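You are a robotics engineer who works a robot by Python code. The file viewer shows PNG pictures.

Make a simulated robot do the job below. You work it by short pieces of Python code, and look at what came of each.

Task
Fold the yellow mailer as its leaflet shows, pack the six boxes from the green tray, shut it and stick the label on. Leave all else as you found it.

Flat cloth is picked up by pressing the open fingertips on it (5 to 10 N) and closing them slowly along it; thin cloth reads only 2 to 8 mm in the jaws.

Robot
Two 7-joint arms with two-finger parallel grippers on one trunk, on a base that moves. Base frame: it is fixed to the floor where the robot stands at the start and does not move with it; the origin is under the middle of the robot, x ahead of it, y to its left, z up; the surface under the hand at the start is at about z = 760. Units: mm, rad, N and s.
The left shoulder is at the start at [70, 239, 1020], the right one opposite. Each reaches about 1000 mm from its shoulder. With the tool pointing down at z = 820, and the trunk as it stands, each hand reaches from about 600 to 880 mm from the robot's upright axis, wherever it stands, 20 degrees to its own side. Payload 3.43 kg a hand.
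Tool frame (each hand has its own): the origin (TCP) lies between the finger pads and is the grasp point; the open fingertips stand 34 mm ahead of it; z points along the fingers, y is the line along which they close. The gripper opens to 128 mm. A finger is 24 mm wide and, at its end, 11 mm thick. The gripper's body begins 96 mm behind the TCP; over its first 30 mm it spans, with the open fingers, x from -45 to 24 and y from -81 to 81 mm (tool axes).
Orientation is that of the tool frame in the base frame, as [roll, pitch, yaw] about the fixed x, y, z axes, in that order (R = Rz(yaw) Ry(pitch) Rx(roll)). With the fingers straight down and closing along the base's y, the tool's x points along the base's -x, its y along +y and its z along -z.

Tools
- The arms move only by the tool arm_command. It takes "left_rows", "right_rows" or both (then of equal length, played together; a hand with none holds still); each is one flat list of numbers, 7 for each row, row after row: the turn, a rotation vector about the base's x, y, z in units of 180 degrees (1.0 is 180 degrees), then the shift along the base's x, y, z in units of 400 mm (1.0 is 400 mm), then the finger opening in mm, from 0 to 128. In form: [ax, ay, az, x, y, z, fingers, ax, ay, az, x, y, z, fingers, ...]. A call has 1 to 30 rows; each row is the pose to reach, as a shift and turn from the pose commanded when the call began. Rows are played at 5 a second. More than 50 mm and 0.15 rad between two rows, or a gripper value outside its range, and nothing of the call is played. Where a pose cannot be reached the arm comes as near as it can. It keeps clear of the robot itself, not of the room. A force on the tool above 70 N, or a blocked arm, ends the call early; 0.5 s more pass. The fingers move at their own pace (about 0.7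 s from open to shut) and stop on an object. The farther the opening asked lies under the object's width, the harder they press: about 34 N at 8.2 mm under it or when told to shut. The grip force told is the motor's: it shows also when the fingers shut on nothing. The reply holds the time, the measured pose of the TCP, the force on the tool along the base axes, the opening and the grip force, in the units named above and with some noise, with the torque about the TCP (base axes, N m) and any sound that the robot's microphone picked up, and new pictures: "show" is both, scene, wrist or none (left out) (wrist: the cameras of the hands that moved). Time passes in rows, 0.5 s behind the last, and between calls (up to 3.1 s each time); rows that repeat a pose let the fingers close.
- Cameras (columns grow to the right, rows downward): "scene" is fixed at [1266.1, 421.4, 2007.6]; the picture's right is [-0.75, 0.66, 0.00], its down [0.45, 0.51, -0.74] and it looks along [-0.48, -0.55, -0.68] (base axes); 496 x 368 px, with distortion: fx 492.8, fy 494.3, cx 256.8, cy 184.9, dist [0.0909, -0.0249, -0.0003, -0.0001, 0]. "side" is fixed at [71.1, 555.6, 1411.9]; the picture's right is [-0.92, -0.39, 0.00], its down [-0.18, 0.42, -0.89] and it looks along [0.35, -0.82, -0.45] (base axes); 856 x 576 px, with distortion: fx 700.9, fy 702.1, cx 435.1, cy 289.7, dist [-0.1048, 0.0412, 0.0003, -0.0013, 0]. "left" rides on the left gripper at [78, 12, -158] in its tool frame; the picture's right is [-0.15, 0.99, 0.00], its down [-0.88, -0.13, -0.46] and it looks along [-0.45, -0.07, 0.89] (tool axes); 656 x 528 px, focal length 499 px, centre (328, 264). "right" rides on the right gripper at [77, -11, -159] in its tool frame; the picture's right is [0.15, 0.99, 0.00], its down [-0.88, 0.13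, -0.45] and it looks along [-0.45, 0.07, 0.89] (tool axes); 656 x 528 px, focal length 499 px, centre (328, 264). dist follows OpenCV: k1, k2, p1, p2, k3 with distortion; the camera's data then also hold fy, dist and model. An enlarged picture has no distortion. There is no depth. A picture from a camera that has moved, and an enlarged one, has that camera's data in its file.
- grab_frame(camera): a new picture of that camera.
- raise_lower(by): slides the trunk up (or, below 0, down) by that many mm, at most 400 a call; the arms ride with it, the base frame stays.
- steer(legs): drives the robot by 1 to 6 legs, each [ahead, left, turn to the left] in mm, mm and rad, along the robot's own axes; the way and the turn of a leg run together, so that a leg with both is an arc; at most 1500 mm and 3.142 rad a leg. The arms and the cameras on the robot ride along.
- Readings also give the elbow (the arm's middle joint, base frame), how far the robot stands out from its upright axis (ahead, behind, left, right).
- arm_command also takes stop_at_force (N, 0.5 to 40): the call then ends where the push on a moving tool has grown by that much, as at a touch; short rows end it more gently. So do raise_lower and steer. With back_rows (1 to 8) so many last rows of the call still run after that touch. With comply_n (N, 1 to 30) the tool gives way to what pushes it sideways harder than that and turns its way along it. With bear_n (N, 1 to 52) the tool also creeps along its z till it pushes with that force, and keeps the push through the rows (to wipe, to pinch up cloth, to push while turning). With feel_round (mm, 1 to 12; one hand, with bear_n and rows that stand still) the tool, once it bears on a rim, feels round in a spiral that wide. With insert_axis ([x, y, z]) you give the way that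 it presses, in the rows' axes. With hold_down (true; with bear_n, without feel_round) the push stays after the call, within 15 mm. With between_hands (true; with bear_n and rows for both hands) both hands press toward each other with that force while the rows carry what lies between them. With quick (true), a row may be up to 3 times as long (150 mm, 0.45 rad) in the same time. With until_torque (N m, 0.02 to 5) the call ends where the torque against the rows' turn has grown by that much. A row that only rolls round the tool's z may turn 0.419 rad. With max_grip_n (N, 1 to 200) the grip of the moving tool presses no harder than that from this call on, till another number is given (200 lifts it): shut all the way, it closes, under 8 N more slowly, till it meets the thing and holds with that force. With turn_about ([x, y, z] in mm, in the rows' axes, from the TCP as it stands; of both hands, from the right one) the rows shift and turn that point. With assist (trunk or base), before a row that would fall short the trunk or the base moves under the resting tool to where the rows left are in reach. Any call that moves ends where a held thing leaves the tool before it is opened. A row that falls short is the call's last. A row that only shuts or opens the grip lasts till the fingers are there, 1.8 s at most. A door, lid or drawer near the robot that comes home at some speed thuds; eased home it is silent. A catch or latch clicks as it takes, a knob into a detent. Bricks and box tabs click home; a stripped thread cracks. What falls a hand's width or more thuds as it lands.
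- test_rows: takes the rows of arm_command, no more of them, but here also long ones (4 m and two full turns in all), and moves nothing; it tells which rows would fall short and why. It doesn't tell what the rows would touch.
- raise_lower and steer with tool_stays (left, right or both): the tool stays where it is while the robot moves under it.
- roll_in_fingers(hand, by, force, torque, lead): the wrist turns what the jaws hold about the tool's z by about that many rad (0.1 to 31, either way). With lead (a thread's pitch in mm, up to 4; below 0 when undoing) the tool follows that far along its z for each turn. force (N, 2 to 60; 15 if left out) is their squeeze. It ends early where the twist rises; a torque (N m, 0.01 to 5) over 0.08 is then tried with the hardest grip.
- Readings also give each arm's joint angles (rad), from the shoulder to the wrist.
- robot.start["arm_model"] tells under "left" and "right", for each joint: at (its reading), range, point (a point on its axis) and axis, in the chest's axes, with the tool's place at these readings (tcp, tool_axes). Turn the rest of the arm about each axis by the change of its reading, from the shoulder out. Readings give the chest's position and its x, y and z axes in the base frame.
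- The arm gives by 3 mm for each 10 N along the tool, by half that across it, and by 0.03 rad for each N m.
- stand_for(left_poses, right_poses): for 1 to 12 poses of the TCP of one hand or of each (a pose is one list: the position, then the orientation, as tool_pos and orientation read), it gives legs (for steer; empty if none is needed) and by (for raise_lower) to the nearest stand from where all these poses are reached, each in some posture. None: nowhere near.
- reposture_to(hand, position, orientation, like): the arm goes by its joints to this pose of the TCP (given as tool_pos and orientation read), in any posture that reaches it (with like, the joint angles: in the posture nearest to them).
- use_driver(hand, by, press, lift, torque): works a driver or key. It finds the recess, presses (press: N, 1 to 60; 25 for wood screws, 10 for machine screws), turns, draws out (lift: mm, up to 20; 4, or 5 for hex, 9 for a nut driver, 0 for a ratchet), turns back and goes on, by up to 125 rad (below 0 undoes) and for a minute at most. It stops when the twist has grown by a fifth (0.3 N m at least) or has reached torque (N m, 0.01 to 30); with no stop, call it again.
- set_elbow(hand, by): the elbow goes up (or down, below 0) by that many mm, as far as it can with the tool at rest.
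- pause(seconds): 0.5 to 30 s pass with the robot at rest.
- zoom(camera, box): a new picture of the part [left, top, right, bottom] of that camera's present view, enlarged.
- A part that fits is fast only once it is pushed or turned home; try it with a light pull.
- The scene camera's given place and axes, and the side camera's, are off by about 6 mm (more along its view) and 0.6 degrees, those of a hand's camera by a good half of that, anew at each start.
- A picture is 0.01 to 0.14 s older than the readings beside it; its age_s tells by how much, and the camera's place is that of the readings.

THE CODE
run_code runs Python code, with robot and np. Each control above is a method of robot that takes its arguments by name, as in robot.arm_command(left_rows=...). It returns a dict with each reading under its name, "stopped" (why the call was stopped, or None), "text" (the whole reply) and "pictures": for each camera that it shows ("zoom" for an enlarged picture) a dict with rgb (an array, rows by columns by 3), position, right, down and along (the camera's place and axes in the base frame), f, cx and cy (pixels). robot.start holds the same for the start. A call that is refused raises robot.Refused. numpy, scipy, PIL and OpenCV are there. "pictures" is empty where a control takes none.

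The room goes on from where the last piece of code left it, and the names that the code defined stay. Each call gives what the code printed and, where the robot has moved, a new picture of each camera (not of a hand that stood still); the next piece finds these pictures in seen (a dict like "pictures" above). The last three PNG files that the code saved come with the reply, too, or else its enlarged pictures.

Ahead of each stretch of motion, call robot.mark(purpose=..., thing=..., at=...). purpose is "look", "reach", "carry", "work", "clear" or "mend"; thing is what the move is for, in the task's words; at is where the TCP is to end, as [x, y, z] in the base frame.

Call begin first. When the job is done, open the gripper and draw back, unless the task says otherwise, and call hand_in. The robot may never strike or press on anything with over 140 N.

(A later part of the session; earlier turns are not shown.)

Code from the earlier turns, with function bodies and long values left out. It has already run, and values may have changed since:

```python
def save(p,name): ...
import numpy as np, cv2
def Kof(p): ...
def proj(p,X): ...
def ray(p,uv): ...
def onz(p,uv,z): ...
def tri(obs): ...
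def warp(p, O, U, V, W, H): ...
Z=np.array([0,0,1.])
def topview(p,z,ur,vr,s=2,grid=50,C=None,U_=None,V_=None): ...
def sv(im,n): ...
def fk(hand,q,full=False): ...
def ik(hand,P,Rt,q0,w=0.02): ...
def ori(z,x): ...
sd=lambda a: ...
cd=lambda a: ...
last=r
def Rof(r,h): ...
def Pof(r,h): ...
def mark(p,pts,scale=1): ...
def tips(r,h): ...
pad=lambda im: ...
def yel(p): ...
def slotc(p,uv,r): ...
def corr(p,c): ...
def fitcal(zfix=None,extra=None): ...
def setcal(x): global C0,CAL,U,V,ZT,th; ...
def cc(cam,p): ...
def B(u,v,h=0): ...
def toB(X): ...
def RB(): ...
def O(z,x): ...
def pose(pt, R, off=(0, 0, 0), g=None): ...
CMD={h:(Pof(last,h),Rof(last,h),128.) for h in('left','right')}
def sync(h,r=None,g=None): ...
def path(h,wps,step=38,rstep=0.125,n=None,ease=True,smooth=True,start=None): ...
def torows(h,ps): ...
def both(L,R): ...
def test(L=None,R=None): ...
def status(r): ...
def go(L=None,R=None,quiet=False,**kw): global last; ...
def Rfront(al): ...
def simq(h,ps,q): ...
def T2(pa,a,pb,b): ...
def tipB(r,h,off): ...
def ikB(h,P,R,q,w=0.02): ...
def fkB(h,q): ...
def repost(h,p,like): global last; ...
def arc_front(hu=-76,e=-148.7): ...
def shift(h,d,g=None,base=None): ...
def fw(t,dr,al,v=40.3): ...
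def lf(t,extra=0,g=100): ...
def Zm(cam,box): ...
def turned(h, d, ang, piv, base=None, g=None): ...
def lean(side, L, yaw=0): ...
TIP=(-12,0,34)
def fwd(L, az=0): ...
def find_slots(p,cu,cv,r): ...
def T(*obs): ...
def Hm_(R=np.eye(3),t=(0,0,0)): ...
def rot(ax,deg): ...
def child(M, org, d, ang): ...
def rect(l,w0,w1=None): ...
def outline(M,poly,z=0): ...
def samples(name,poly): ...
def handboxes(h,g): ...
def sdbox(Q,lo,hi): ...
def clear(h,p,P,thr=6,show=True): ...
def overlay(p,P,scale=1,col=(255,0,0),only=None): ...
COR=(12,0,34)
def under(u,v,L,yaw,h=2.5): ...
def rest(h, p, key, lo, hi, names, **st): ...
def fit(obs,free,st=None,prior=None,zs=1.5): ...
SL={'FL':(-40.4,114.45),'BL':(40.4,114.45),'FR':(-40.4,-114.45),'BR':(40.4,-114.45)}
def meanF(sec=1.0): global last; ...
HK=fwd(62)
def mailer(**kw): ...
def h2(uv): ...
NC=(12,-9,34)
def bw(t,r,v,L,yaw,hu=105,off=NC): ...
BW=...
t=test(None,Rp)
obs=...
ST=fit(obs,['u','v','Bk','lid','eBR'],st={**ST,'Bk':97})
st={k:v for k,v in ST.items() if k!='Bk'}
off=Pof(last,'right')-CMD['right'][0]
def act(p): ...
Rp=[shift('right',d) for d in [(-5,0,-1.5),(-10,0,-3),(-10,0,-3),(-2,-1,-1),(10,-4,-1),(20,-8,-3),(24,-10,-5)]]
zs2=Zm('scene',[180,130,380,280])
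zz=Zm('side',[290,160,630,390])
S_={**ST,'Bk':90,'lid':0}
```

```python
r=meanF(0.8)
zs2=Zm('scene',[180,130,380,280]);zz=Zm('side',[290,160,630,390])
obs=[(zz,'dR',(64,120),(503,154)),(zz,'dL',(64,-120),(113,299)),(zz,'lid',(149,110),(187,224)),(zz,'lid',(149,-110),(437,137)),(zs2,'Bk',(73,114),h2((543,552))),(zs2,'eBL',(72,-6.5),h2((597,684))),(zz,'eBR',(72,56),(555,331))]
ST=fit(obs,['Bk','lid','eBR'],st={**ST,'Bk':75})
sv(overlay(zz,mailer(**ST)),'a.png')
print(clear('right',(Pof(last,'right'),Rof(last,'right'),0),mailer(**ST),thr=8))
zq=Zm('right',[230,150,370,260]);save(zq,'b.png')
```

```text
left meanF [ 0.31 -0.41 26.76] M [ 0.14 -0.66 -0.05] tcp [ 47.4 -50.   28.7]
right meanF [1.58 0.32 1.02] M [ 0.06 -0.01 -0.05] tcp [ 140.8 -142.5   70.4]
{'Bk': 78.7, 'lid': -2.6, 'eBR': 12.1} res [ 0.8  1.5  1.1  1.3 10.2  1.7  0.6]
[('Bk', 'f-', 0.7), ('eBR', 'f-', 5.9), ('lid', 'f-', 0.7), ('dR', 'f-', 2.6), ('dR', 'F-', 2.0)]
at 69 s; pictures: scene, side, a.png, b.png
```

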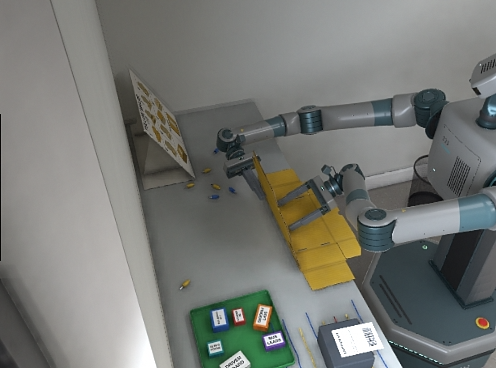

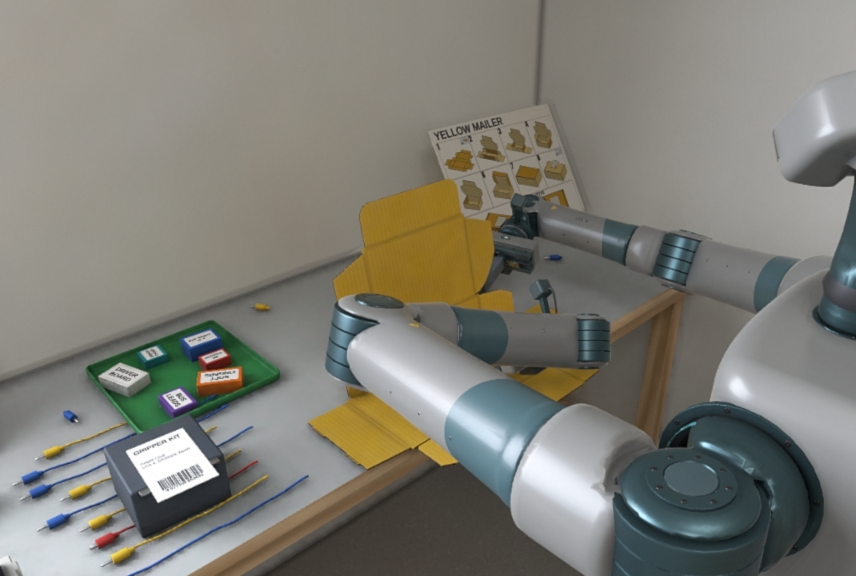

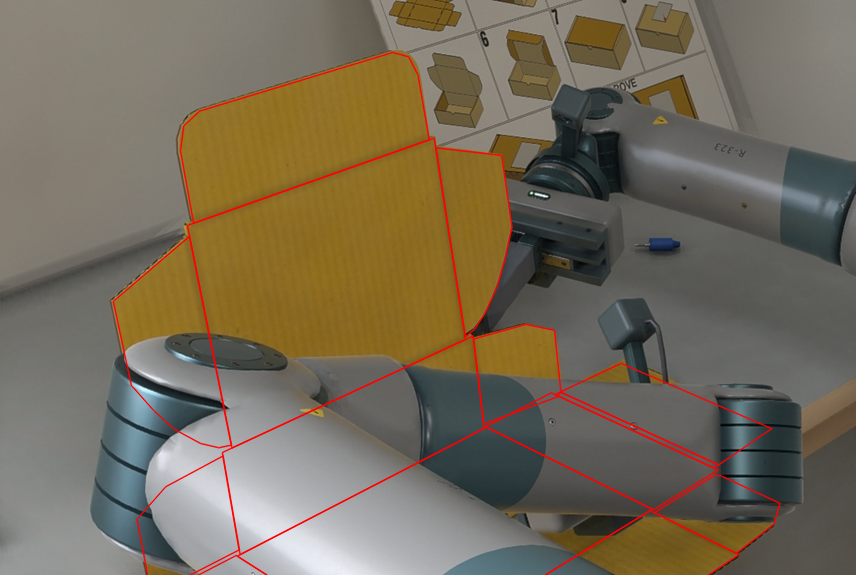

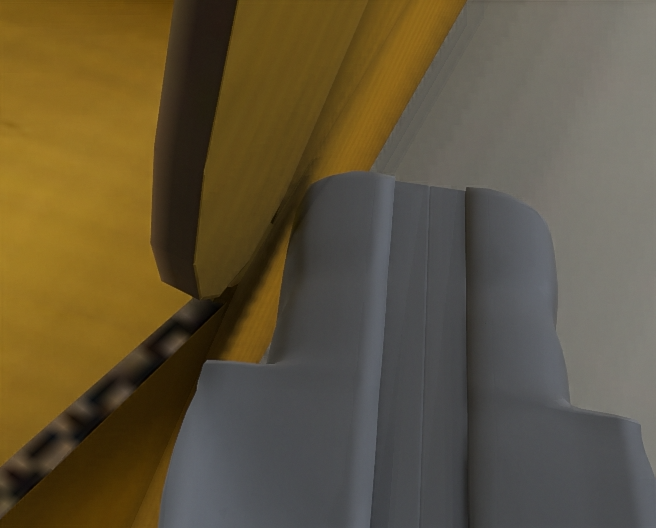

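```python
LC=(-12,-9,34)
BW=[(84,52),(93,56),(102,60),(111,63),(119,64),(126,64),(131,64)]
Rp=[bw(t,r_,-104,72,-14,hu=104.5,off=LC) for t,r_ in BW]
hp=pose((35,-51,3.5),HK,TIP,110)
for (t,r_),p in zip(BW,Rp):
    P=mailer(**{**ST,'Bk':t,'lid':0});print(t,clear('right',p,P,thr=3),[c for c in clear('left',hp,P,thr=8) if c[0] not in('base','table')])
Lp=[shift('left',(-d,0,0)) for d in (5,14,24,33,38)]
test(Lp,None);test(None,Rp)
print(toB(CMD['right'][0]+CMD['right'][1]@np.array(LC)))
```

```text
84 [('Bk', 'f-', -6.3), ('eBR', 'f-', 0.5), ('eBR', 'F-', 0.2), ('lid', 'f-', -6.3), ('dR', 'f-', -2.7), ('dR', 'F-', -4.0)] []
93 [('Bk', 'f-', -3.8), ('eBR', 'f-', 2.9), ('lid', 'f-', -4.1), ('dR', 'f-', 1.5), ('dR', 'F-', 0.2)] []
102 [('Bk', 'f-', -2.7), ('lid', 'f-', -2.0)] []
111 [('Bk', 'f-', -2.4), ('lid', 'f-', -1.1)] []
119 [('Bk', 'f-', -2.3), ('lid', 'f-', -0.3)] []
126 [('Bk', 'f-', -1.8), ('lid', 'f-', 0.6)] []
131 [('Bk', 'f-', -1.6), ('lid', 'f-', 1.2)] [('flap', 'cam', 6.0)]
every row is in reach
every row is in reach
[ 127.0260026  -117.19610886   45.57597011]
at 69 s; pictures: scene, side
```

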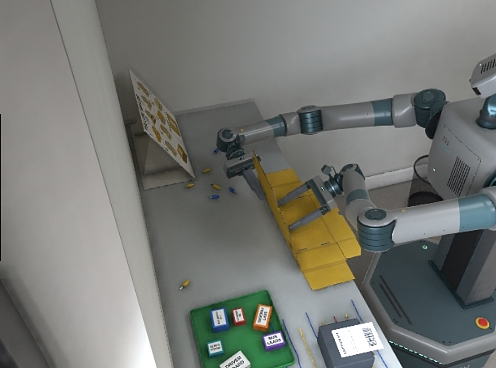

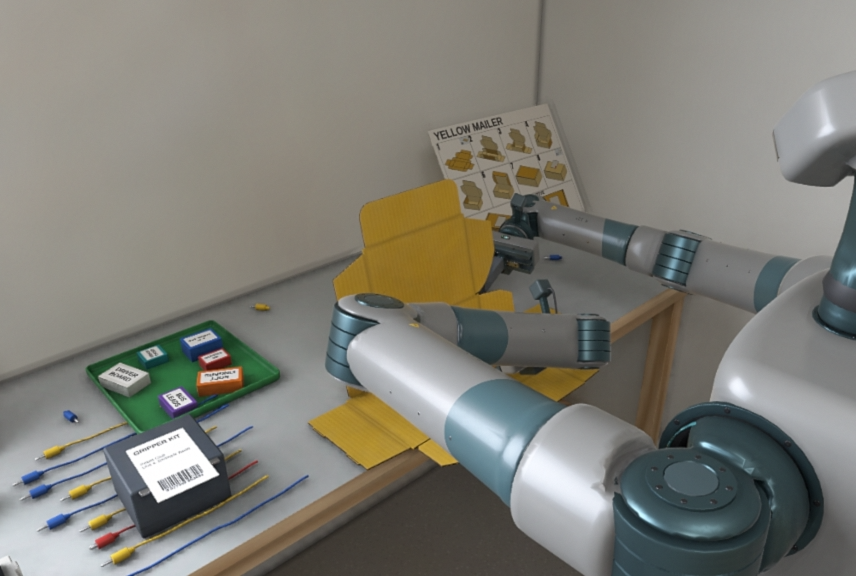

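```python
Lp=[shift('left',(-d,0,0)) for d in (6,16,28,38,43)]
robot.mark(purpose='work',thing='yellow mailer (hold its floor down)',at=Lp[-1][0].round().tolist())
r=go(L=Lp,bear_n=30,insert_axis=[0,0,-1],hold_down=True,quiet=True);print(tipB(r,'left',TIP),r['stopped'])
BW=[(71,59),(79,60),(88,60),(97,60),(106,60),(114,60),(121,60),(127,60),(130,60)]
Rp=[bw(t,r_,-108,72,-14,hu=104.5,off=LC) for t,r_ in BW]
robot.mark(purpose='work',thing='back wall of the yellow mailer',at=Rp[-1][0].round().tolist())
r=go(R=Rp);print(tipB(r,'right',LC))
zs3=Zm('scene',[200,130,400,280]);zz3=Zm('side',[340,180,680,410]);sv(overlay(zz3,mailer(**{**ST,'Bk':130,'lid':0})),'b.png')
Rp=[bw(t,r_,v,72,-14,hu=104.5,off=LC) for t,r_,v in [(124,60,-108),(113,60,-108),(100,60,-108),(87,60,-109),(75,61,-112),(68,62,-116)]]
robot.mark(purpose='clear',thing='back wall of the yellow mailer',at=Rp[-1][0].round().tolist())
r=go(R=Rp)
zs2=Zm('scene',[180,130,380,280]);zz=Zm('side',[290,160,630,390])
S_={**ST,'Bk':90,'lid':0}
sv(overlay(zs2,mailer(**S_),2),'c.png');sv(overlay(zz,mailer(**S_)),'a.png')
```

```text
[ 30.72801228 -48.93147226   2.82196175] None
left tcp [  4.9 -51.2  28.3] cmd [  5.2 -48.8  28.3] z [ 0.899  0.001 -0.438] x [0.438 0.002 0.899] F [-1.   0.  27.8] M [ 0.14 -0.72  0.03] w 109.3 gf 0.0 q [1.48, -0.093, -1.869, 1.955, -2.749, 1.904, 2.025]
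right tcp [  78.5 -133.2   73.1] cmd [  81.6 -133.6   69.4] z [-0.226  0.926 -0.303] x [-0.078  0.293  0.953] F [2.  1.3 2.9] M [ 0.1  -0.02 -0.08] w 0.0 gf 0.1 q [1.098, 0.773, -1.009, 1.222, -0.707, 1.496, -1.468]
t 72.9 chest [-118.9, -36.3, 1023.5] stopped: None ['left_still pressing with: 30', "right joints allow a turn about the tool's z of: [5.061, -1.745]"]
[  62.99663877 -107.40643406   51.32098116]
left tcp [  5.2 -51.1  28.3] cmd [  5.2 -48.8  28.3] z [ 0.9    0.004 -0.436] x [0.436 0.002 0.9  ] F [ 0.3 -0.1 29.3] M [ 0.14 -0.77  0.01] w 109.3 gf 0.0 q [1.48, -0.094, -1.869, 1.955, -2.751, 1.904, 2.026]
right tcp [ 142.5 -143.2   80.9] cmd [ 143.4 -141.6   80.9] z [-0.229  0.924 -0.306] x [-0.077  0.296  0.952] F [-0.  -0.4  0.8] M [ 0.04 -0.02 -0.03] w 0.0 gf 0.0 q [1.22, 0.609, -1.025, 0.836, -0.749, 1.679, -1.56]
t 75.4 chest [-118.4, -36.4, 1023.4] stopped: None ['left_still pressing with: 30', "right joints allow a turn about the tool's z of: [4.887, -1.571]"]
at 75 s; pictures: scene, right, left, side, b.png, c.png, a.png
```

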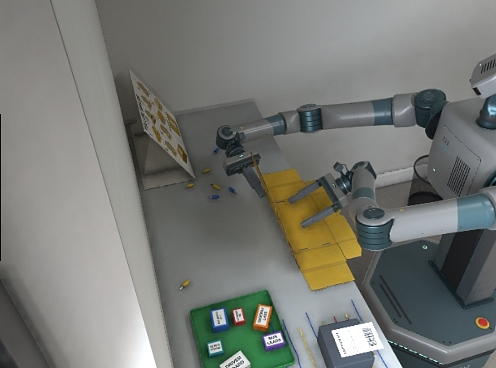

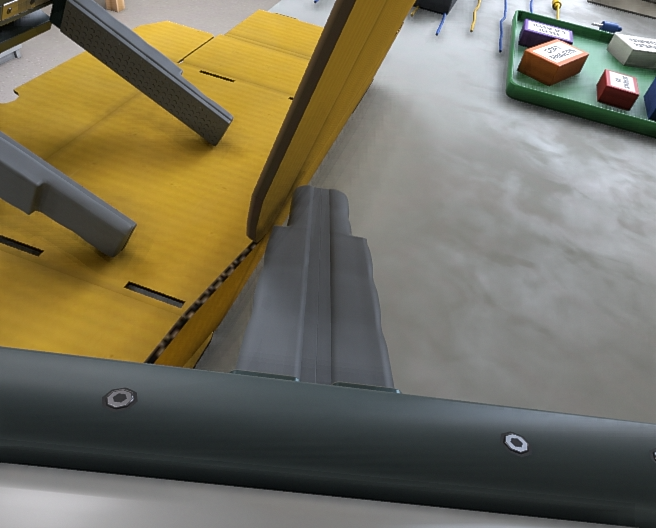

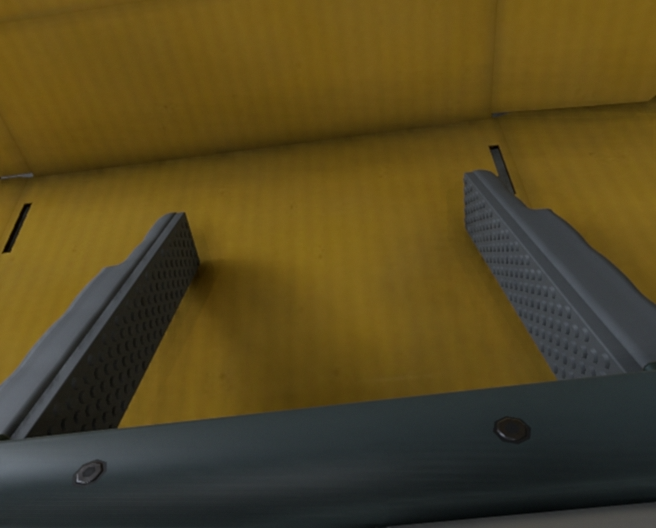

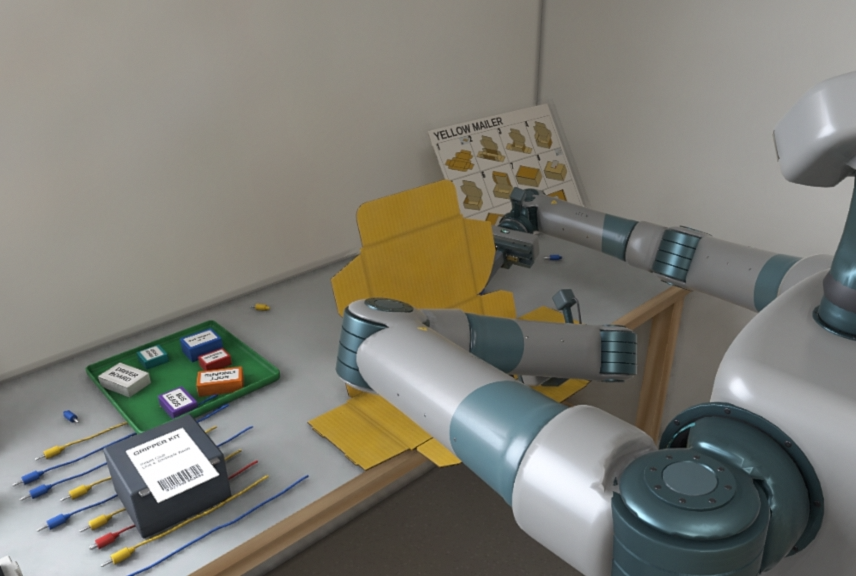

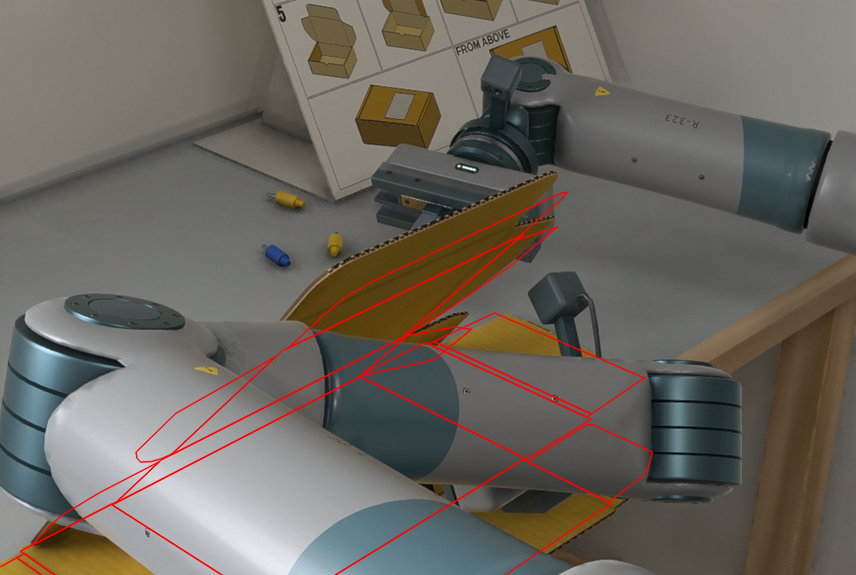

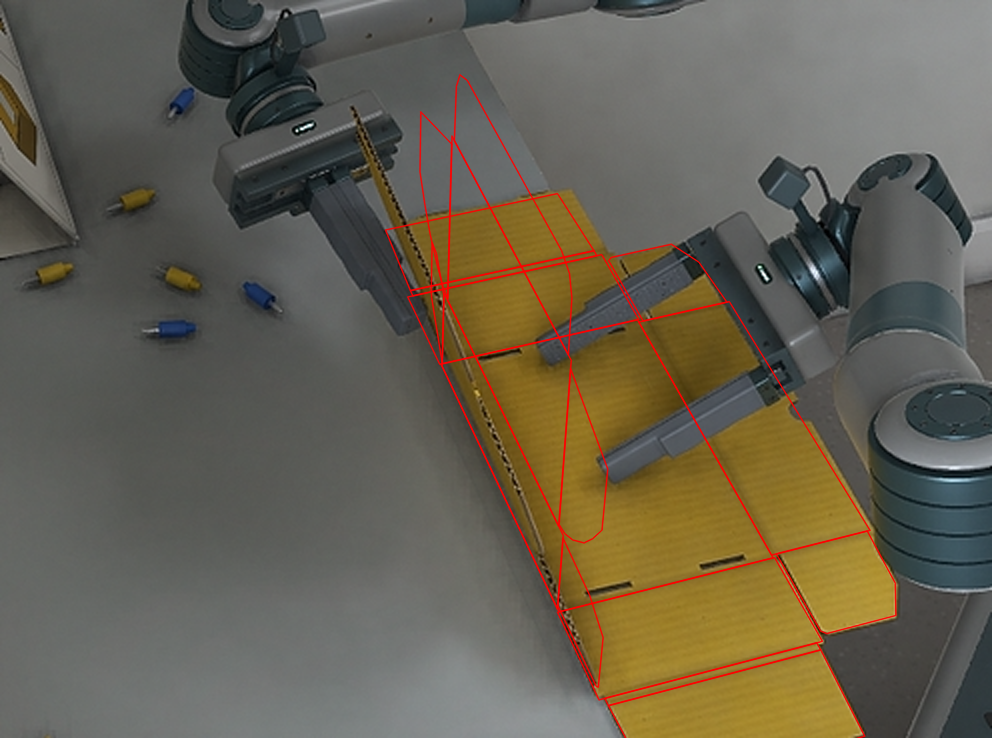

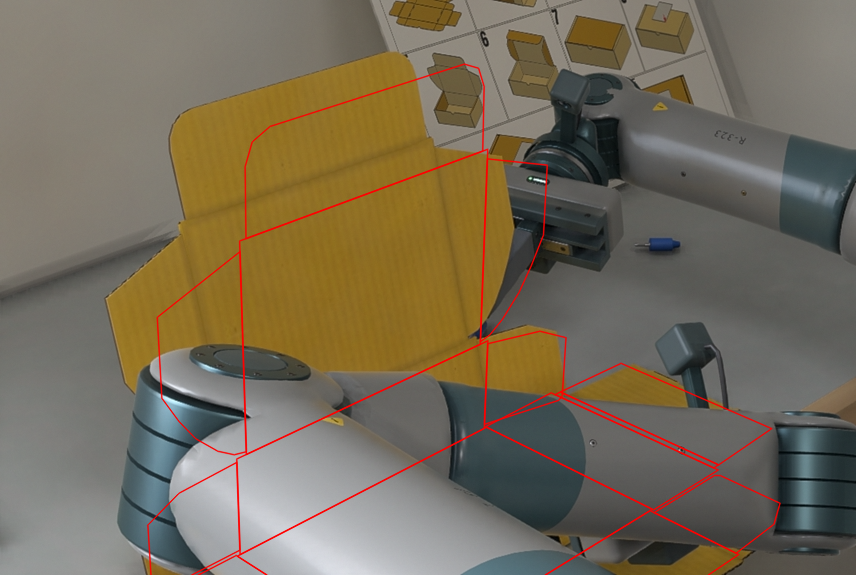

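```python
r=meanF(0.8)
zs2=Zm('scene',[180,130,380,280]);zz=Zm('side',[290,160,630,390]);pl=cc('left',seen['left'])
obs=[(zs2,'base',SL['BL'],h2((608,588))),(zs2,'base',SL['FL'],h2((722,562))),(zs2,'base',SL['BR'],h2((500,354))),(zs2,'iR',(70.5,-70.5),h2((569,190))),(pl,'base',SL['BL'],(18,227)),
(zz,'dR',(64,120),(502,155)),(zz,'dL',(64,-120),(106,297)),(zz,'lid',(149,110),(179,222)),(zz,'lid',(149,-110),(432,139)),(zz,'Bk',(73,-114),(472,336)),(zz,'eBR',(72,56),(557,332)),(zs2,'eBL',(72,-6.5),h2((597,684)))]
ST=fit(obs,['u','v','yaw','Bk','lid','eBR'],st={**ST,'Bk':75})
sv(overlay(zz,mailer(**ST)),'a.png')
print(clear('right',(Pof(last,'right'),Rof(last,'right'),0),mailer(**ST),thr=8))
fit([(zz3,'flap',(60,-98),(556,172)),(zz3,'dR',(64,120),(553,217))],['Bk'],st={**ST,'Bk':125,'lid':1})
zq=Zm('right',[230,150,370,260]);save(zq,'b.png')
```

```text
left meanF [-0.35  0.03 29.44] M [ 0.2  -0.75  0.02] tcp [  5.2 -51.1  28.3]
right meanF [ 0.2  -0.34 -0.3 ] M [ 0.02 -0.01 -0.01] tcp [ 142.5 -143.3   80.9]
{'u': 23.5, 'v': -14.4, 'yaw': -0.9, 'Bk': 73.6, 'lid': -0.1, 'eBR': 9.8} res [0.6 0.3 1.1 0.9 2.7 1.3 0.8 1.4 0.6 1.8 1.4 0.8]
[('Bk', 'f-', 2.7), ('lid', 'f-', -0.9), ('dR', 'f-', 1.0), ('dR', 'F-', 0.0)]
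{'Bk': 125.3} res [0.1 1.1]
at 76 s; pictures: scene, side, a.png, b.png
```

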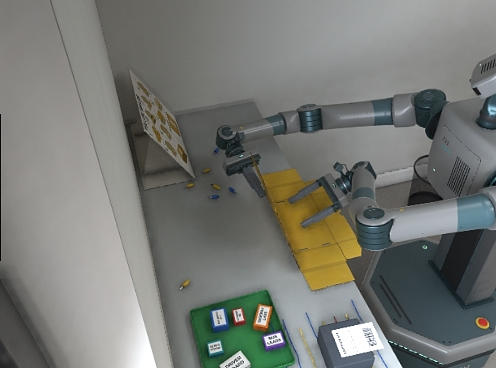

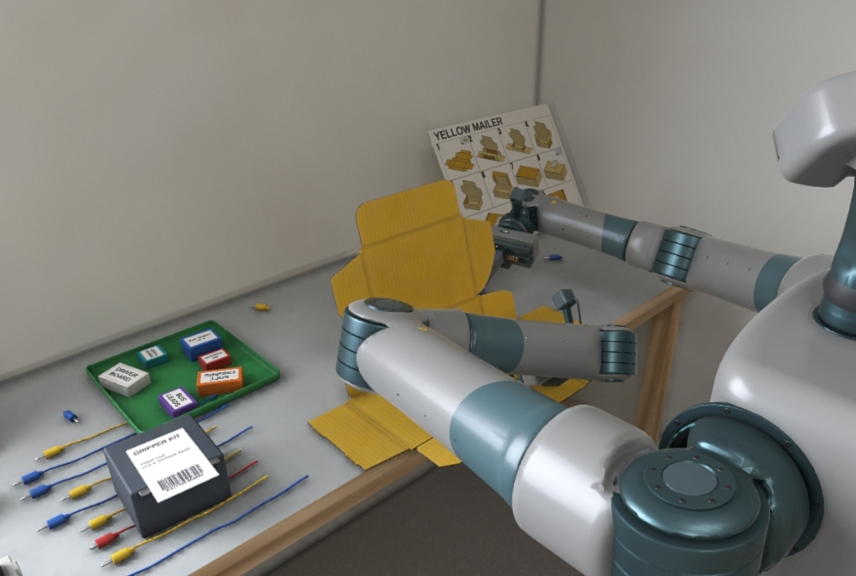

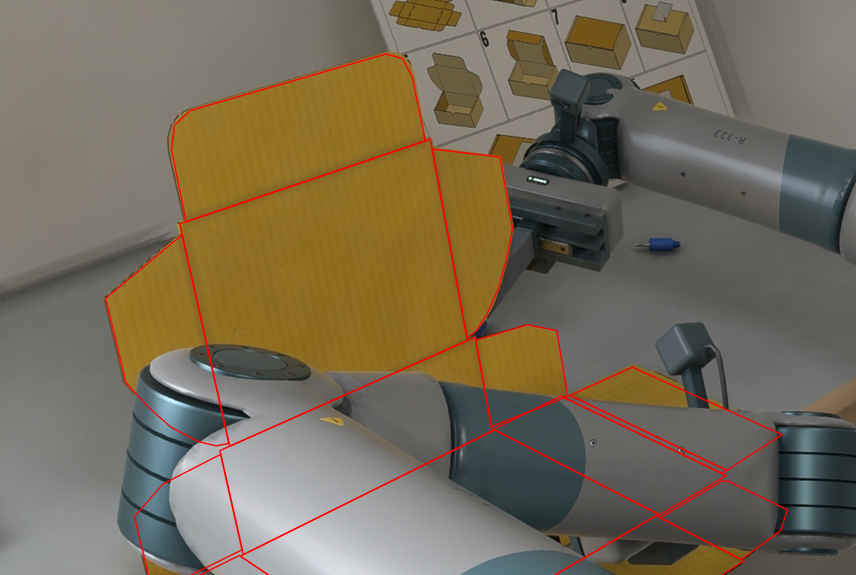

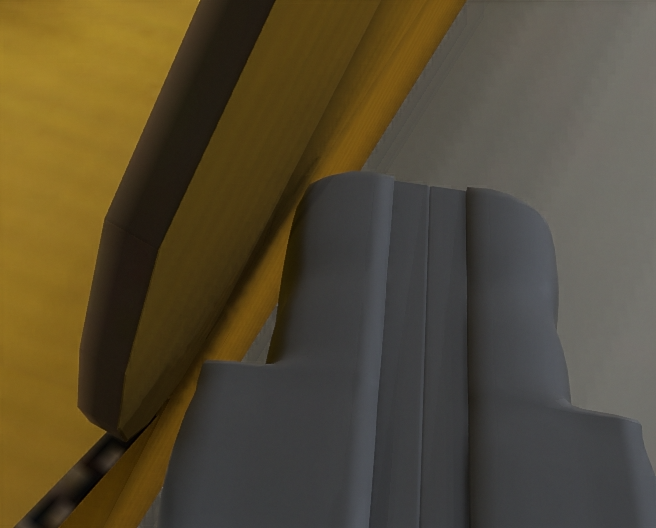

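```python
def tippts(g=0):
    w=g/2
    return np.array([(x,s*(w+y),z) for x in(-11.5,11.5) for s in(-1,1) for y,z in((7,34),(10,32),(11.3,28))])
def touch(st,key,ang,panel,xy,R,g=0,ref=(0,0,33),gap=0,side=-1):
    # hand with orientation R whose fingertips bear on the outer face of the panel (folded to ang); ref lies over panel point xy
    M=mailer(**{**st,key:ang})[panel][0];n=M[:3,2]*side;p=outline(M,np.array([xy],float))[0]
    Rb=RB().T@R;d=((tippts(g)-np.array(ref))@Rb.T@n).min()
    return pose(p+n*(1.5+gap-d),R,ref,g)
def upr(side=1,L=0):  # upright, camera ahead, closing along v; leaning out to 'side' by L
    return O([0,-side*sd(L),-cd(L)],[1,0,0])
RF=lean(-1,74,26)
FW=[(0,54,8),(5,54,0),(15,54,0),(27,54,0),(40,54,0),(53,55,0),(66,57,0),(79,61,0),(92,65,0),(105,67,0),(118,67,0),(130,67,0),(140,67,0),(146,67,0)]
FWp=[touch(ST,'F',t,'F',(r_,84),RF,gap=g_) for t,r_,g_ in FW]
HP=pose((38,-35,3),upr(1,12),(0,0,34),0)
for (t,r_,g_),p in zip(FW,FWp):
    P=mailer(**{**ST,'F':t});print(t,toB(p[0]).round(),clear('right',p,P,thr=2),[c for c in clear('left',HP,P,thr=12) if c[0] not in('base','table')])
e0=FWp[0];ax=e0[1][:,2]
Rp=path('right',[pose((140,-190,70),lean(-1,72,-10),COR,0),pose((95,-250,70),lean(-1,72,-2),COR,0),pose((-40,-255,58),lean(-1,73,12),COR,0),pose((-135,-228,25),lean(-1,74,22),COR,0),pose((-152,-185,-9),RF,COR,0),(e0[0]-ax*np.array([45,45,0])-Z*3,RF,0),e0],step=40)
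Lp=path('left',[pose((32,-48,20),fwd(58),TIP,95),pose((34,-40,24),O([sd(28),-0.1,-cd(28)],[1,0,0]),TIP,40),pose((38,-35,12),upr(1,12),(0,0,34),0)],n=len(Rp))
P=mailer(**ST)
print(len(Rp),[ (i,clear('right',p,P,thr=8)) for i,p in enumerate(Rp) if clear('right',p,P,thr=8)])
print([ (i,clear('left',p,P,thr=6)) for i,p in enumerate(Lp) if clear('left',p,P,thr=6)])
test(Lp,Rp);test(None,Rp[::3]+FWp)
print(simq('left',Lp,last['left_joint angles'])[-1],simq('right',Rp,last['right_joint angles'])[-1])
```

```text
0 [-122. -125.  -11.] [('F', 'f+', -2.1), ('F', 'f-', -2.0), ('F', 'F+', -2.1), ('F', 'F-', -3.0), ('eFR', 'f+', -2.1), ('eFR', 'f-', -0.1), ('eFR', 'F+', -8.0), ('eFR', 'F-', -2.0)] [('lid', 'cam', 9.0)]
5 [-123. -125.    1.] [('F', 'f+', -6.4), ('F', 'f-', -5.9), ('F', 'F+', -0.7), ('F', 'F-', -1.6), ('eFR', 'f+', -5.2), ('eFR', 'f-', -0.8), ('eFR', 'F+', -9.6), ('eFR', 'F-', -0.4)] [('lid', 'cam', 9.0)]
15 [-125. -125.    9.] [('F', 'f+', -4.5), ('F', 'f-', -2.2), ('F', 'F+', -1.3), ('F', 'F-', 0.5), ('eFR', 'f+', -4.5), ('eFR', 'F+', -7.9)] [('lid', 'cam', 9.0)]
27 [-124. -125.   20.] [('F', 'f+', -1.8), ('F', 'F+', 0.2), ('eFR', 'f+', -1.8), ('eFR', 'F+', -4.2)] [('lid', 'cam', 9.0)]
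40 [-121. -125.   32.] [('F', 'f+', -0.7), ('eFR', 'f+', 1.1), ('eFR', 'F+', -1.5)] [('lid', 'cam', 9.0)]
53 [-114. -125.   45.] [('F', 'f+', -0.7)] [('lid', 'cam', 9.0)]
66 [-105. -125.   57.] [('F', 'f+', -0.6)] [('lid', 'cam', 9.0)]
79 [ -93. -125.   68.] [('F', 'f+', -1.4)] [('lid', 'cam', 9.0)]
92 [ -77. -126.   76.] [('F', 'f+', -1.8)] [('lid', 'cam', 9.0)]
105 [ -62. -126.   78.] [('F', 'f+', -1.3)] [('lid', 'cam', 9.0)]
118 [ -48. -126.   76.] [('F', 'f+', -1.2)] [('lid', 'cam', 9.0)]
130 [ -36. -126.   71.] [('F', 'f+', -1.0)] [('lid', 'cam', 9.0)]
140 [ -26. -126.   65.] [('F', 'f+', -0.7)] [('lid', 'cam', 9.0)]
146 [ -21. -126.   60.] [('F', 'f+', -0.9)] [('lid', 'cam', 9.0)]
18 [(0, [('dR', 'f-', 7.2)]), (15, [('eFR', 'f+', 5.0), ('eFR', 'F+', 3.1)]), (16, [('F', 'f+', 3.1), ('F', 'f-', 2.9), ('eFR', 'f+', -0.7), ('eFR', 'f-', 2.4), ('eFR', 'F+', -4.2), ('eFR', 'F-', 4.6)]), (17, [('F', 'f+', -2.1), ('F', 'f-', -2.0), ('F', 'F+', -2.1), ('F', 'F-', -3.0), ('eFR', 'f+', -2.1), ('eFR', 'f-', -0.1), ('eFR', 'F+', -8.0), ('eFR', 'F-', -2.0)])]
[]
every row is in reach
every row is in reach
(array([ 1.61,  0.12, -1.6 ,  1.46, -1.47,  1.34,  1.33]), np.float64(0.0), array([-72., 341., 282.]), array([ 38.,  21., 276.])) (array([ 0.8 ,  1.38, -1.44,  2.29,  0.12,  0.14, -2.27]), np.float64(0.0), array([-411., -574.,  190.]), array([-222., -329.,   54.]))
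at 76 s; pictures: scene, side
```

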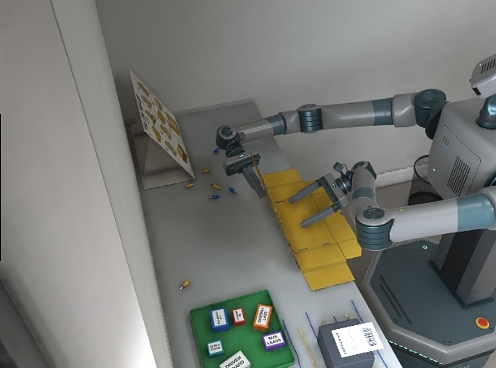

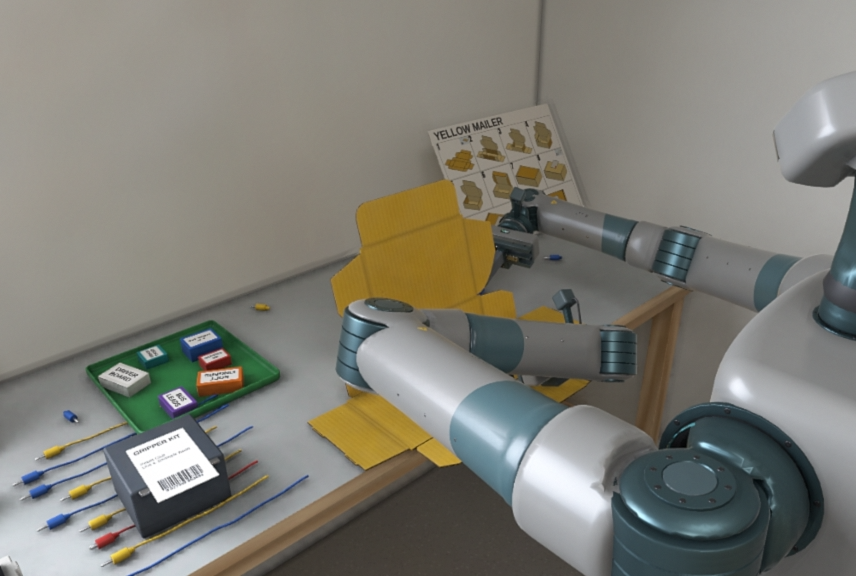

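```python
FW=[(0,55,12,86),(4,55,0,86),(13,55,0,86),(25,55,0,85),(38,55,0,84),(51,56,0,82),(64,58,0,80),(77,61,0,78),(90,64,0,77),(103,66,0,76),(116,66,0,76),(128,66,0,76),(138,66,0,76),(145,66,0,76),(147,66,0,76)]
FWp=[touch(ST,'F',t,'F',(r_,84),lean(-1,L,17),gap=g_) for t,r_,g_,L in FW]
HP=pose((33,-38,3),upr(1,12),(0,0,34),0)
for (t,r_,g_,L),p in zip(FW,FWp):
    P=mailer(**{**ST,'F':t});print(t,toB(p[0]).round(),clear('right',p,P,thr=0),[c for c in clear('left',HP,P,thr=12) if c[0] not in('base','table')])
e0=FWp[0];ax=e0[1][:,2]
Rp=path('right',[pose((142,-190,72),lean(-1,72,-10),COR,0),pose((95,-250,72),lean(-1,73,-2),COR,0),pose((-40,-255,60),lean(-1,77,8),COR,0),pose((-130,-232,28),lean(-1,83,15),COR,0),pose((-146,-190,-14),e0[1],COR,0),(e0[0]-ax*np.array([40,40,0])-Z*3,e0[1],0),e0],step=40)
Lp=path('left',[pose((31,-48,20),fwd(58),TIP,95),pose((30,-42,24),O([sd(28),-0.1,-cd(28)],[1,0,0]),TIP,40),pose((33,-38,6),upr(1,12),(0,0,34),0)],n=len(Rp))
P=mailer(**ST)
print(len(Rp),[ (i,clear('right',p,P,thr=5)) for i,p in enumerate(Rp) if clear('right',p,P,thr=5)])
print([ (i,clear('left',p,P,thr=4)) for i,p in enumerate(Lp) if clear('left',p,P,thr=4)])
t1=test(Lp,Rp);t2=test(None,Rp[::3]+FWp)
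if 'every row' in t1['text'] and 'every row' in t2['text']:
    robot.mark(purpose='reach',thing='front wall of the yellow mailer',at=e0[0].round().tolist())
    r=go(Lp,Rp,quiet=True);print(r['stopped'],tipB(r,'left',(0,0,34)))
    robot.mark(purpose='work',thing='yellow mailer (hold its floor down)',at=HP[0].round().tolist())
    sync('left',g=0)
    P0=Pof(r,'left');dh=tipB(r,'left',(0,0,34))[2]-4.5
    r=go(L=[shift('left',(0,0,-dh-2)),shift('left',(0,0,-dh-6)),shift('left',(0,0,-dh-7))],bear_n=28,insert_axis=[0,0,-1],hold_down=True)
    print(tipB(r,'left',(0,0,34)),toB(r['right_elbow']))
    zs2=Zm('scene',[200,140,400,290]);sv(overlay(zs2,mailer(**ST),2),'c.png')
```

```text
0 [-119. -128.  -21.] [] []
4 [-120. -128.   -6.] [('F', 'f+', -1.8), ('F', 'f-', -1.2), ('eFR', 'f+', -1.9), ('eFR', 'f-', -1.2), ('eFR', 'F+', -4.6), ('eFR', 'F-', -1.8)] []
13 [-121. -128.    2.] [('F', 'f+', -0.5), ('eFR', 'f+', -0.6), ('eFR', 'F+', -2.0)] []
25 [-121. -128.   13.] [('F', 'f+', -0.4), ('eFR', 'F+', -1.0)] []
38 [-118. -128.   26.] [('F', 'f+', -0.2), ('eFR', 'F+', -0.1)] []
51 [-112. -128.   39.] [('F', 'f+', -0.3), ('eFR', 'F+', -0.0)] []
64 [-103. -128.   53.] [('F', 'f+', -1.1)] []
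77 [ -91. -128.   65.] [('F', 'f+', -0.7)] []
90 [ -75. -128.   73.] [('F', 'f+', -1.5)] []
103 [ -61. -128.   77.] [('F', 'f+', -1.1)] []
116 [ -47. -128.   75.] [('F', 'f+', -1.6)] []
128 [ -35. -128.   71.] [('F', 'f+', -1.2)] []
138 [ -25. -128.   65.] [('F', 'f+', -0.3)] []
145 [ -18. -129.   60.] [('F', 'f+', -1.3)] []
147 [ -17. -129.   58.] [('F', 'f+', -1.3)] [('F', 'f+', 11.8), ('F', 'f-', 11.6), ('F', 'F-', 11.5)]
18 []
[(16, [('base', 'f-', 2.5)]), (17, [('base', 'f+', 3.3), ('base', 'f-', 0.8), ('table', 'f-', 3.6)])]
every row is in reach
every row is in reach
None [ 34.78050265 -39.25028411   3.88437737]
left tcp [ 35.7 -32.   36.7] cmd [ 35.7 -32.   36.7] z [-0.027 -0.214 -0.977] x [ 1.    -0.01  -0.026] F [ 4.6  0.2 32.5] M [ 0.03 -0.34  0.05] w 0.0 gf 24.2 q [1.463, 0.103, -1.398, 1.452, -1.62, 1.513, 1.319]
right tcp [-122.3 -128.3  -22.2] cmd [-119.  -127.8  -21.3] z [ 0.292  0.954 -0.068] x [0.018 0.065 0.998] F [0.1 0.4 0.2] M [-0.    0.01  0.01] w 0.0 gf 0.0 q [0.405, 1.279, -1.042, 2.079, -0.023, 0.527, -2.222]
t 82.0 chest [-118.5, -34.8, 1023.2] stopped: None ['left_still pressing with: 28', "left joints allow a turn about the tool's z of: [4.189, -1.745]"]
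[ 34.79357917 -39.23936368   3.50741259] [-416.24080866 -560.719055    132.00907984]
at 82 s; pictures: scene, right, left, side, c.png
```

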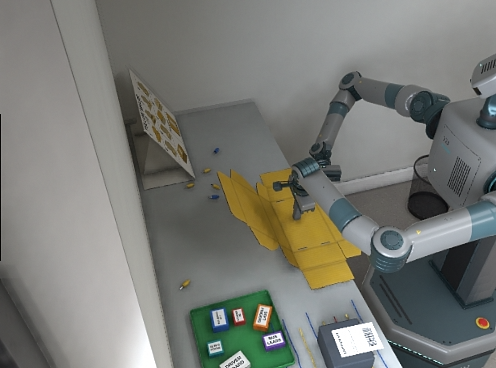

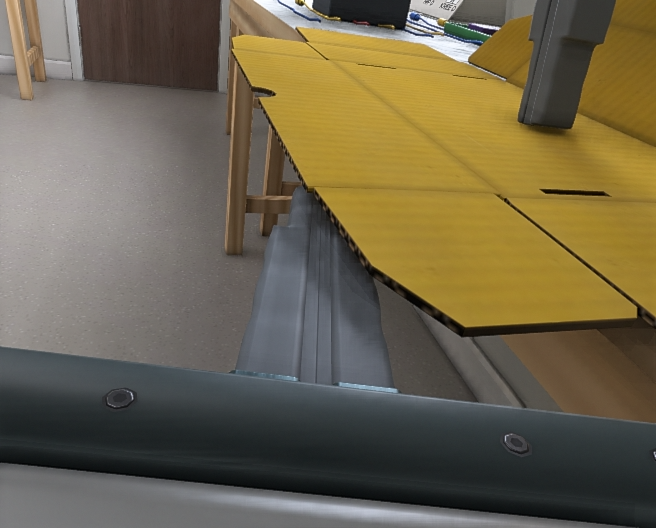

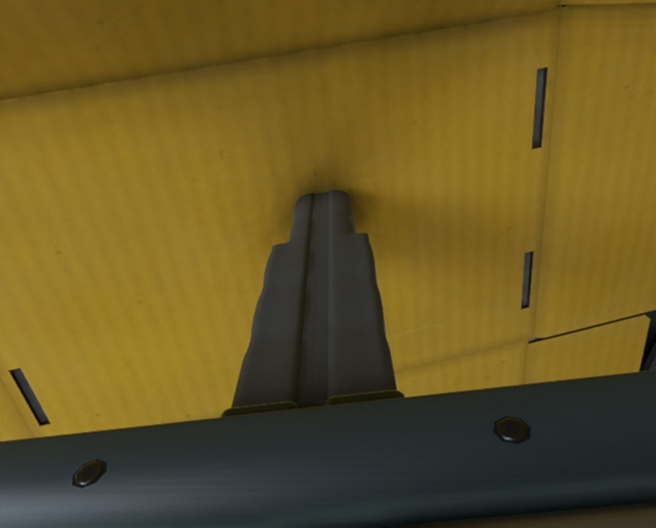

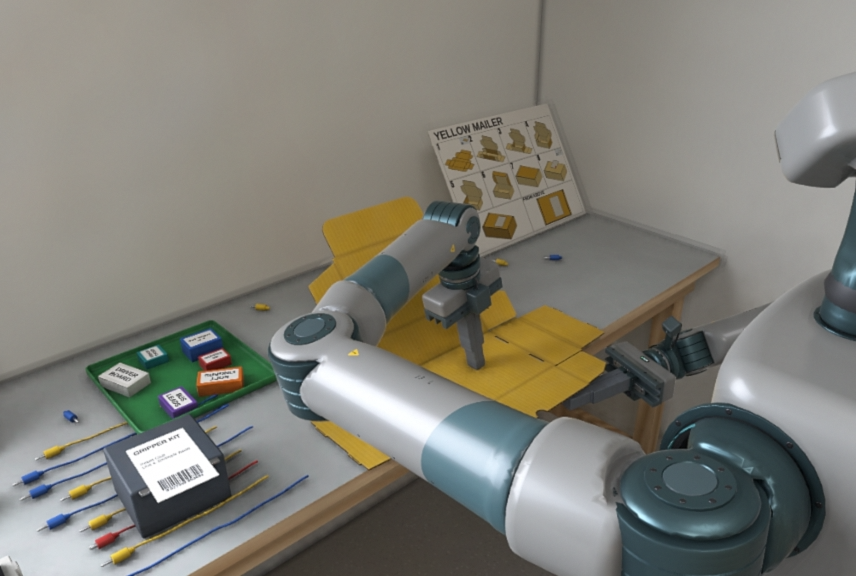

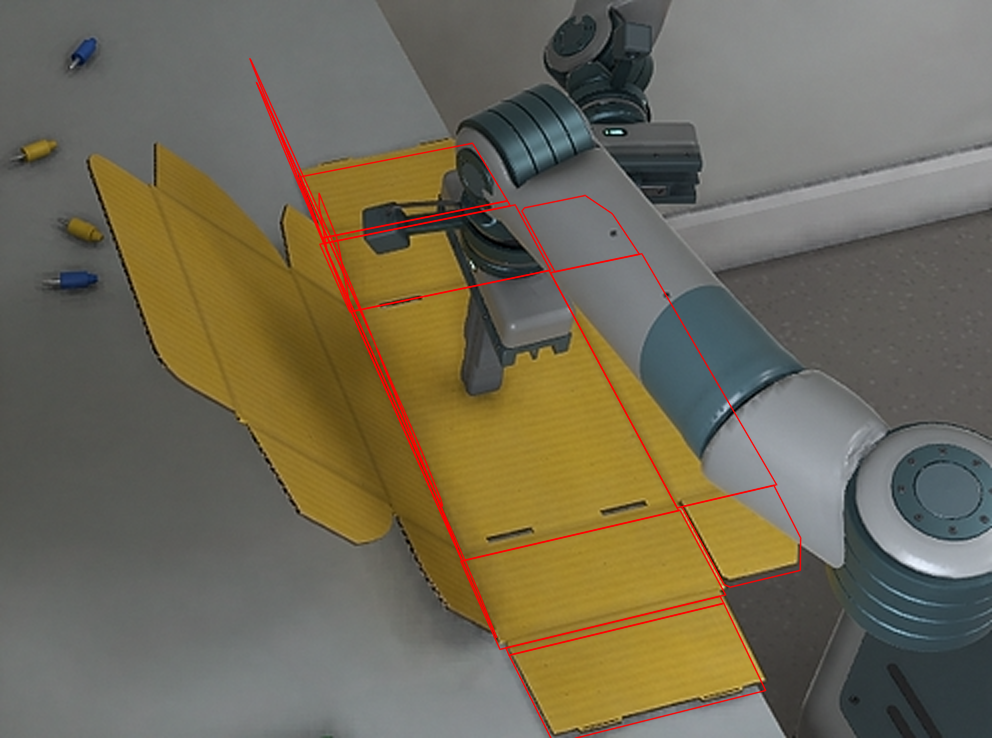

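```python
pl=cc('left',seen['left']);pr=cc('right',seen['right']);sdd=cc('side',seen['side'])
obs=[(zs2,'base',SL['BL'],h2((509,535))),(zs2,'base',SL['FL'],h2((623,508))),(zs2,'base',SL['BR'],h2((402,300))),(pl,'base',SL['BR'],(540,108)),(pl,'base',SL['FR'],(527,280)),(pl,'base',SL['FL'],(29,397)),(pr,'base',SL['FR'],(574,193)),
(zs2,'dR',(64,120),h2((157,144))),(zs2,'dL',(64,-120),h2((297,513))),(sdd,'dL',(64,-120),(309,287)),(zs2,'Bk',(73,114),h2((392,514))),(zs2,'Bk',(73,-114),h2((289,266))),(zs2,'eBR',(72,56),h2((287,205)))]
ST=fit(obs,['u','v','yaw','Bk','lid','eBR'],st={**ST,'Bk':50})
off=Pof(last,'right')-CMD['right'][0];print(RB().T@off)
FWp=[touch(ST,'F',t,'F',(r_,84),lean(-1,L,17),gap=g_) for t,r_,g_,L in FW[1:]]
FWp=[(p[0]-off*0.7,p[1],p[2]) for p in FWp]
t2=test(None,FWp)
if 'every row' in t2['text']:
    robot.mark(purpose='work',thing='front wall of the yellow mailer',at=FWp[-1][0].round().tolist())
    r=go(R=FWp)
    zs3=Zm('scene',[200,140,400,290]);zz3=Zm('side',[380,240,680,440])
    sv(overlay(zs3,mailer(**{**ST,'F':147}),2),'c.png');sv(overlay(zz3,mailer(**{**ST,'F':147})),'b.png')
```

```text
{'u': 22.3, 'v': -17.8, 'yaw': -1.2, 'Bk': 47.7, 'lid': 0.5, 'eBR': 7.7} res [0.6 1.3 1.3 0.7 0.3 1.2 1.2 1.8 0.4 1.8 3.2 3.8 1.2]
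[-3.34344024 -0.5667085  -0.84303809]
every row is in reach
left tcp [ 35.5 -31.9  36.8] cmd [ 35.7 -32.   36.7] z [-0.027 -0.21  -0.977] x [ 1.    -0.009 -0.026] F [ 5.2  0.6 27.8] M [ 0.03 -0.32  0.  ] w 0.0 gf 24.6 q [1.463, 0.103, -1.4, 1.449, -1.618, 1.517, 1.318]
right tcp [ -22.4 -131.8   60.2] cmd [ -15.8 -131.5   58.8] z [ 0.266  0.934 -0.24 ] x [0.067 0.231 0.971] F [-13.3  -3.6   1.5] M [0.01 0.2  0.31] w 0.0 gf 0.1 q [0.972, 1.241, -1.251, 1.995, -0.497, 0.539, -1.456]
t 85.4 chest [-120.2, -35.6, 1024.0] stopped: None ['left_still pressing with: 28', "right joints allow a turn about the tool's z of: [5.411, -2.094]"]
at 86 s; pictures: scene, right, side, c.png, b.png
```

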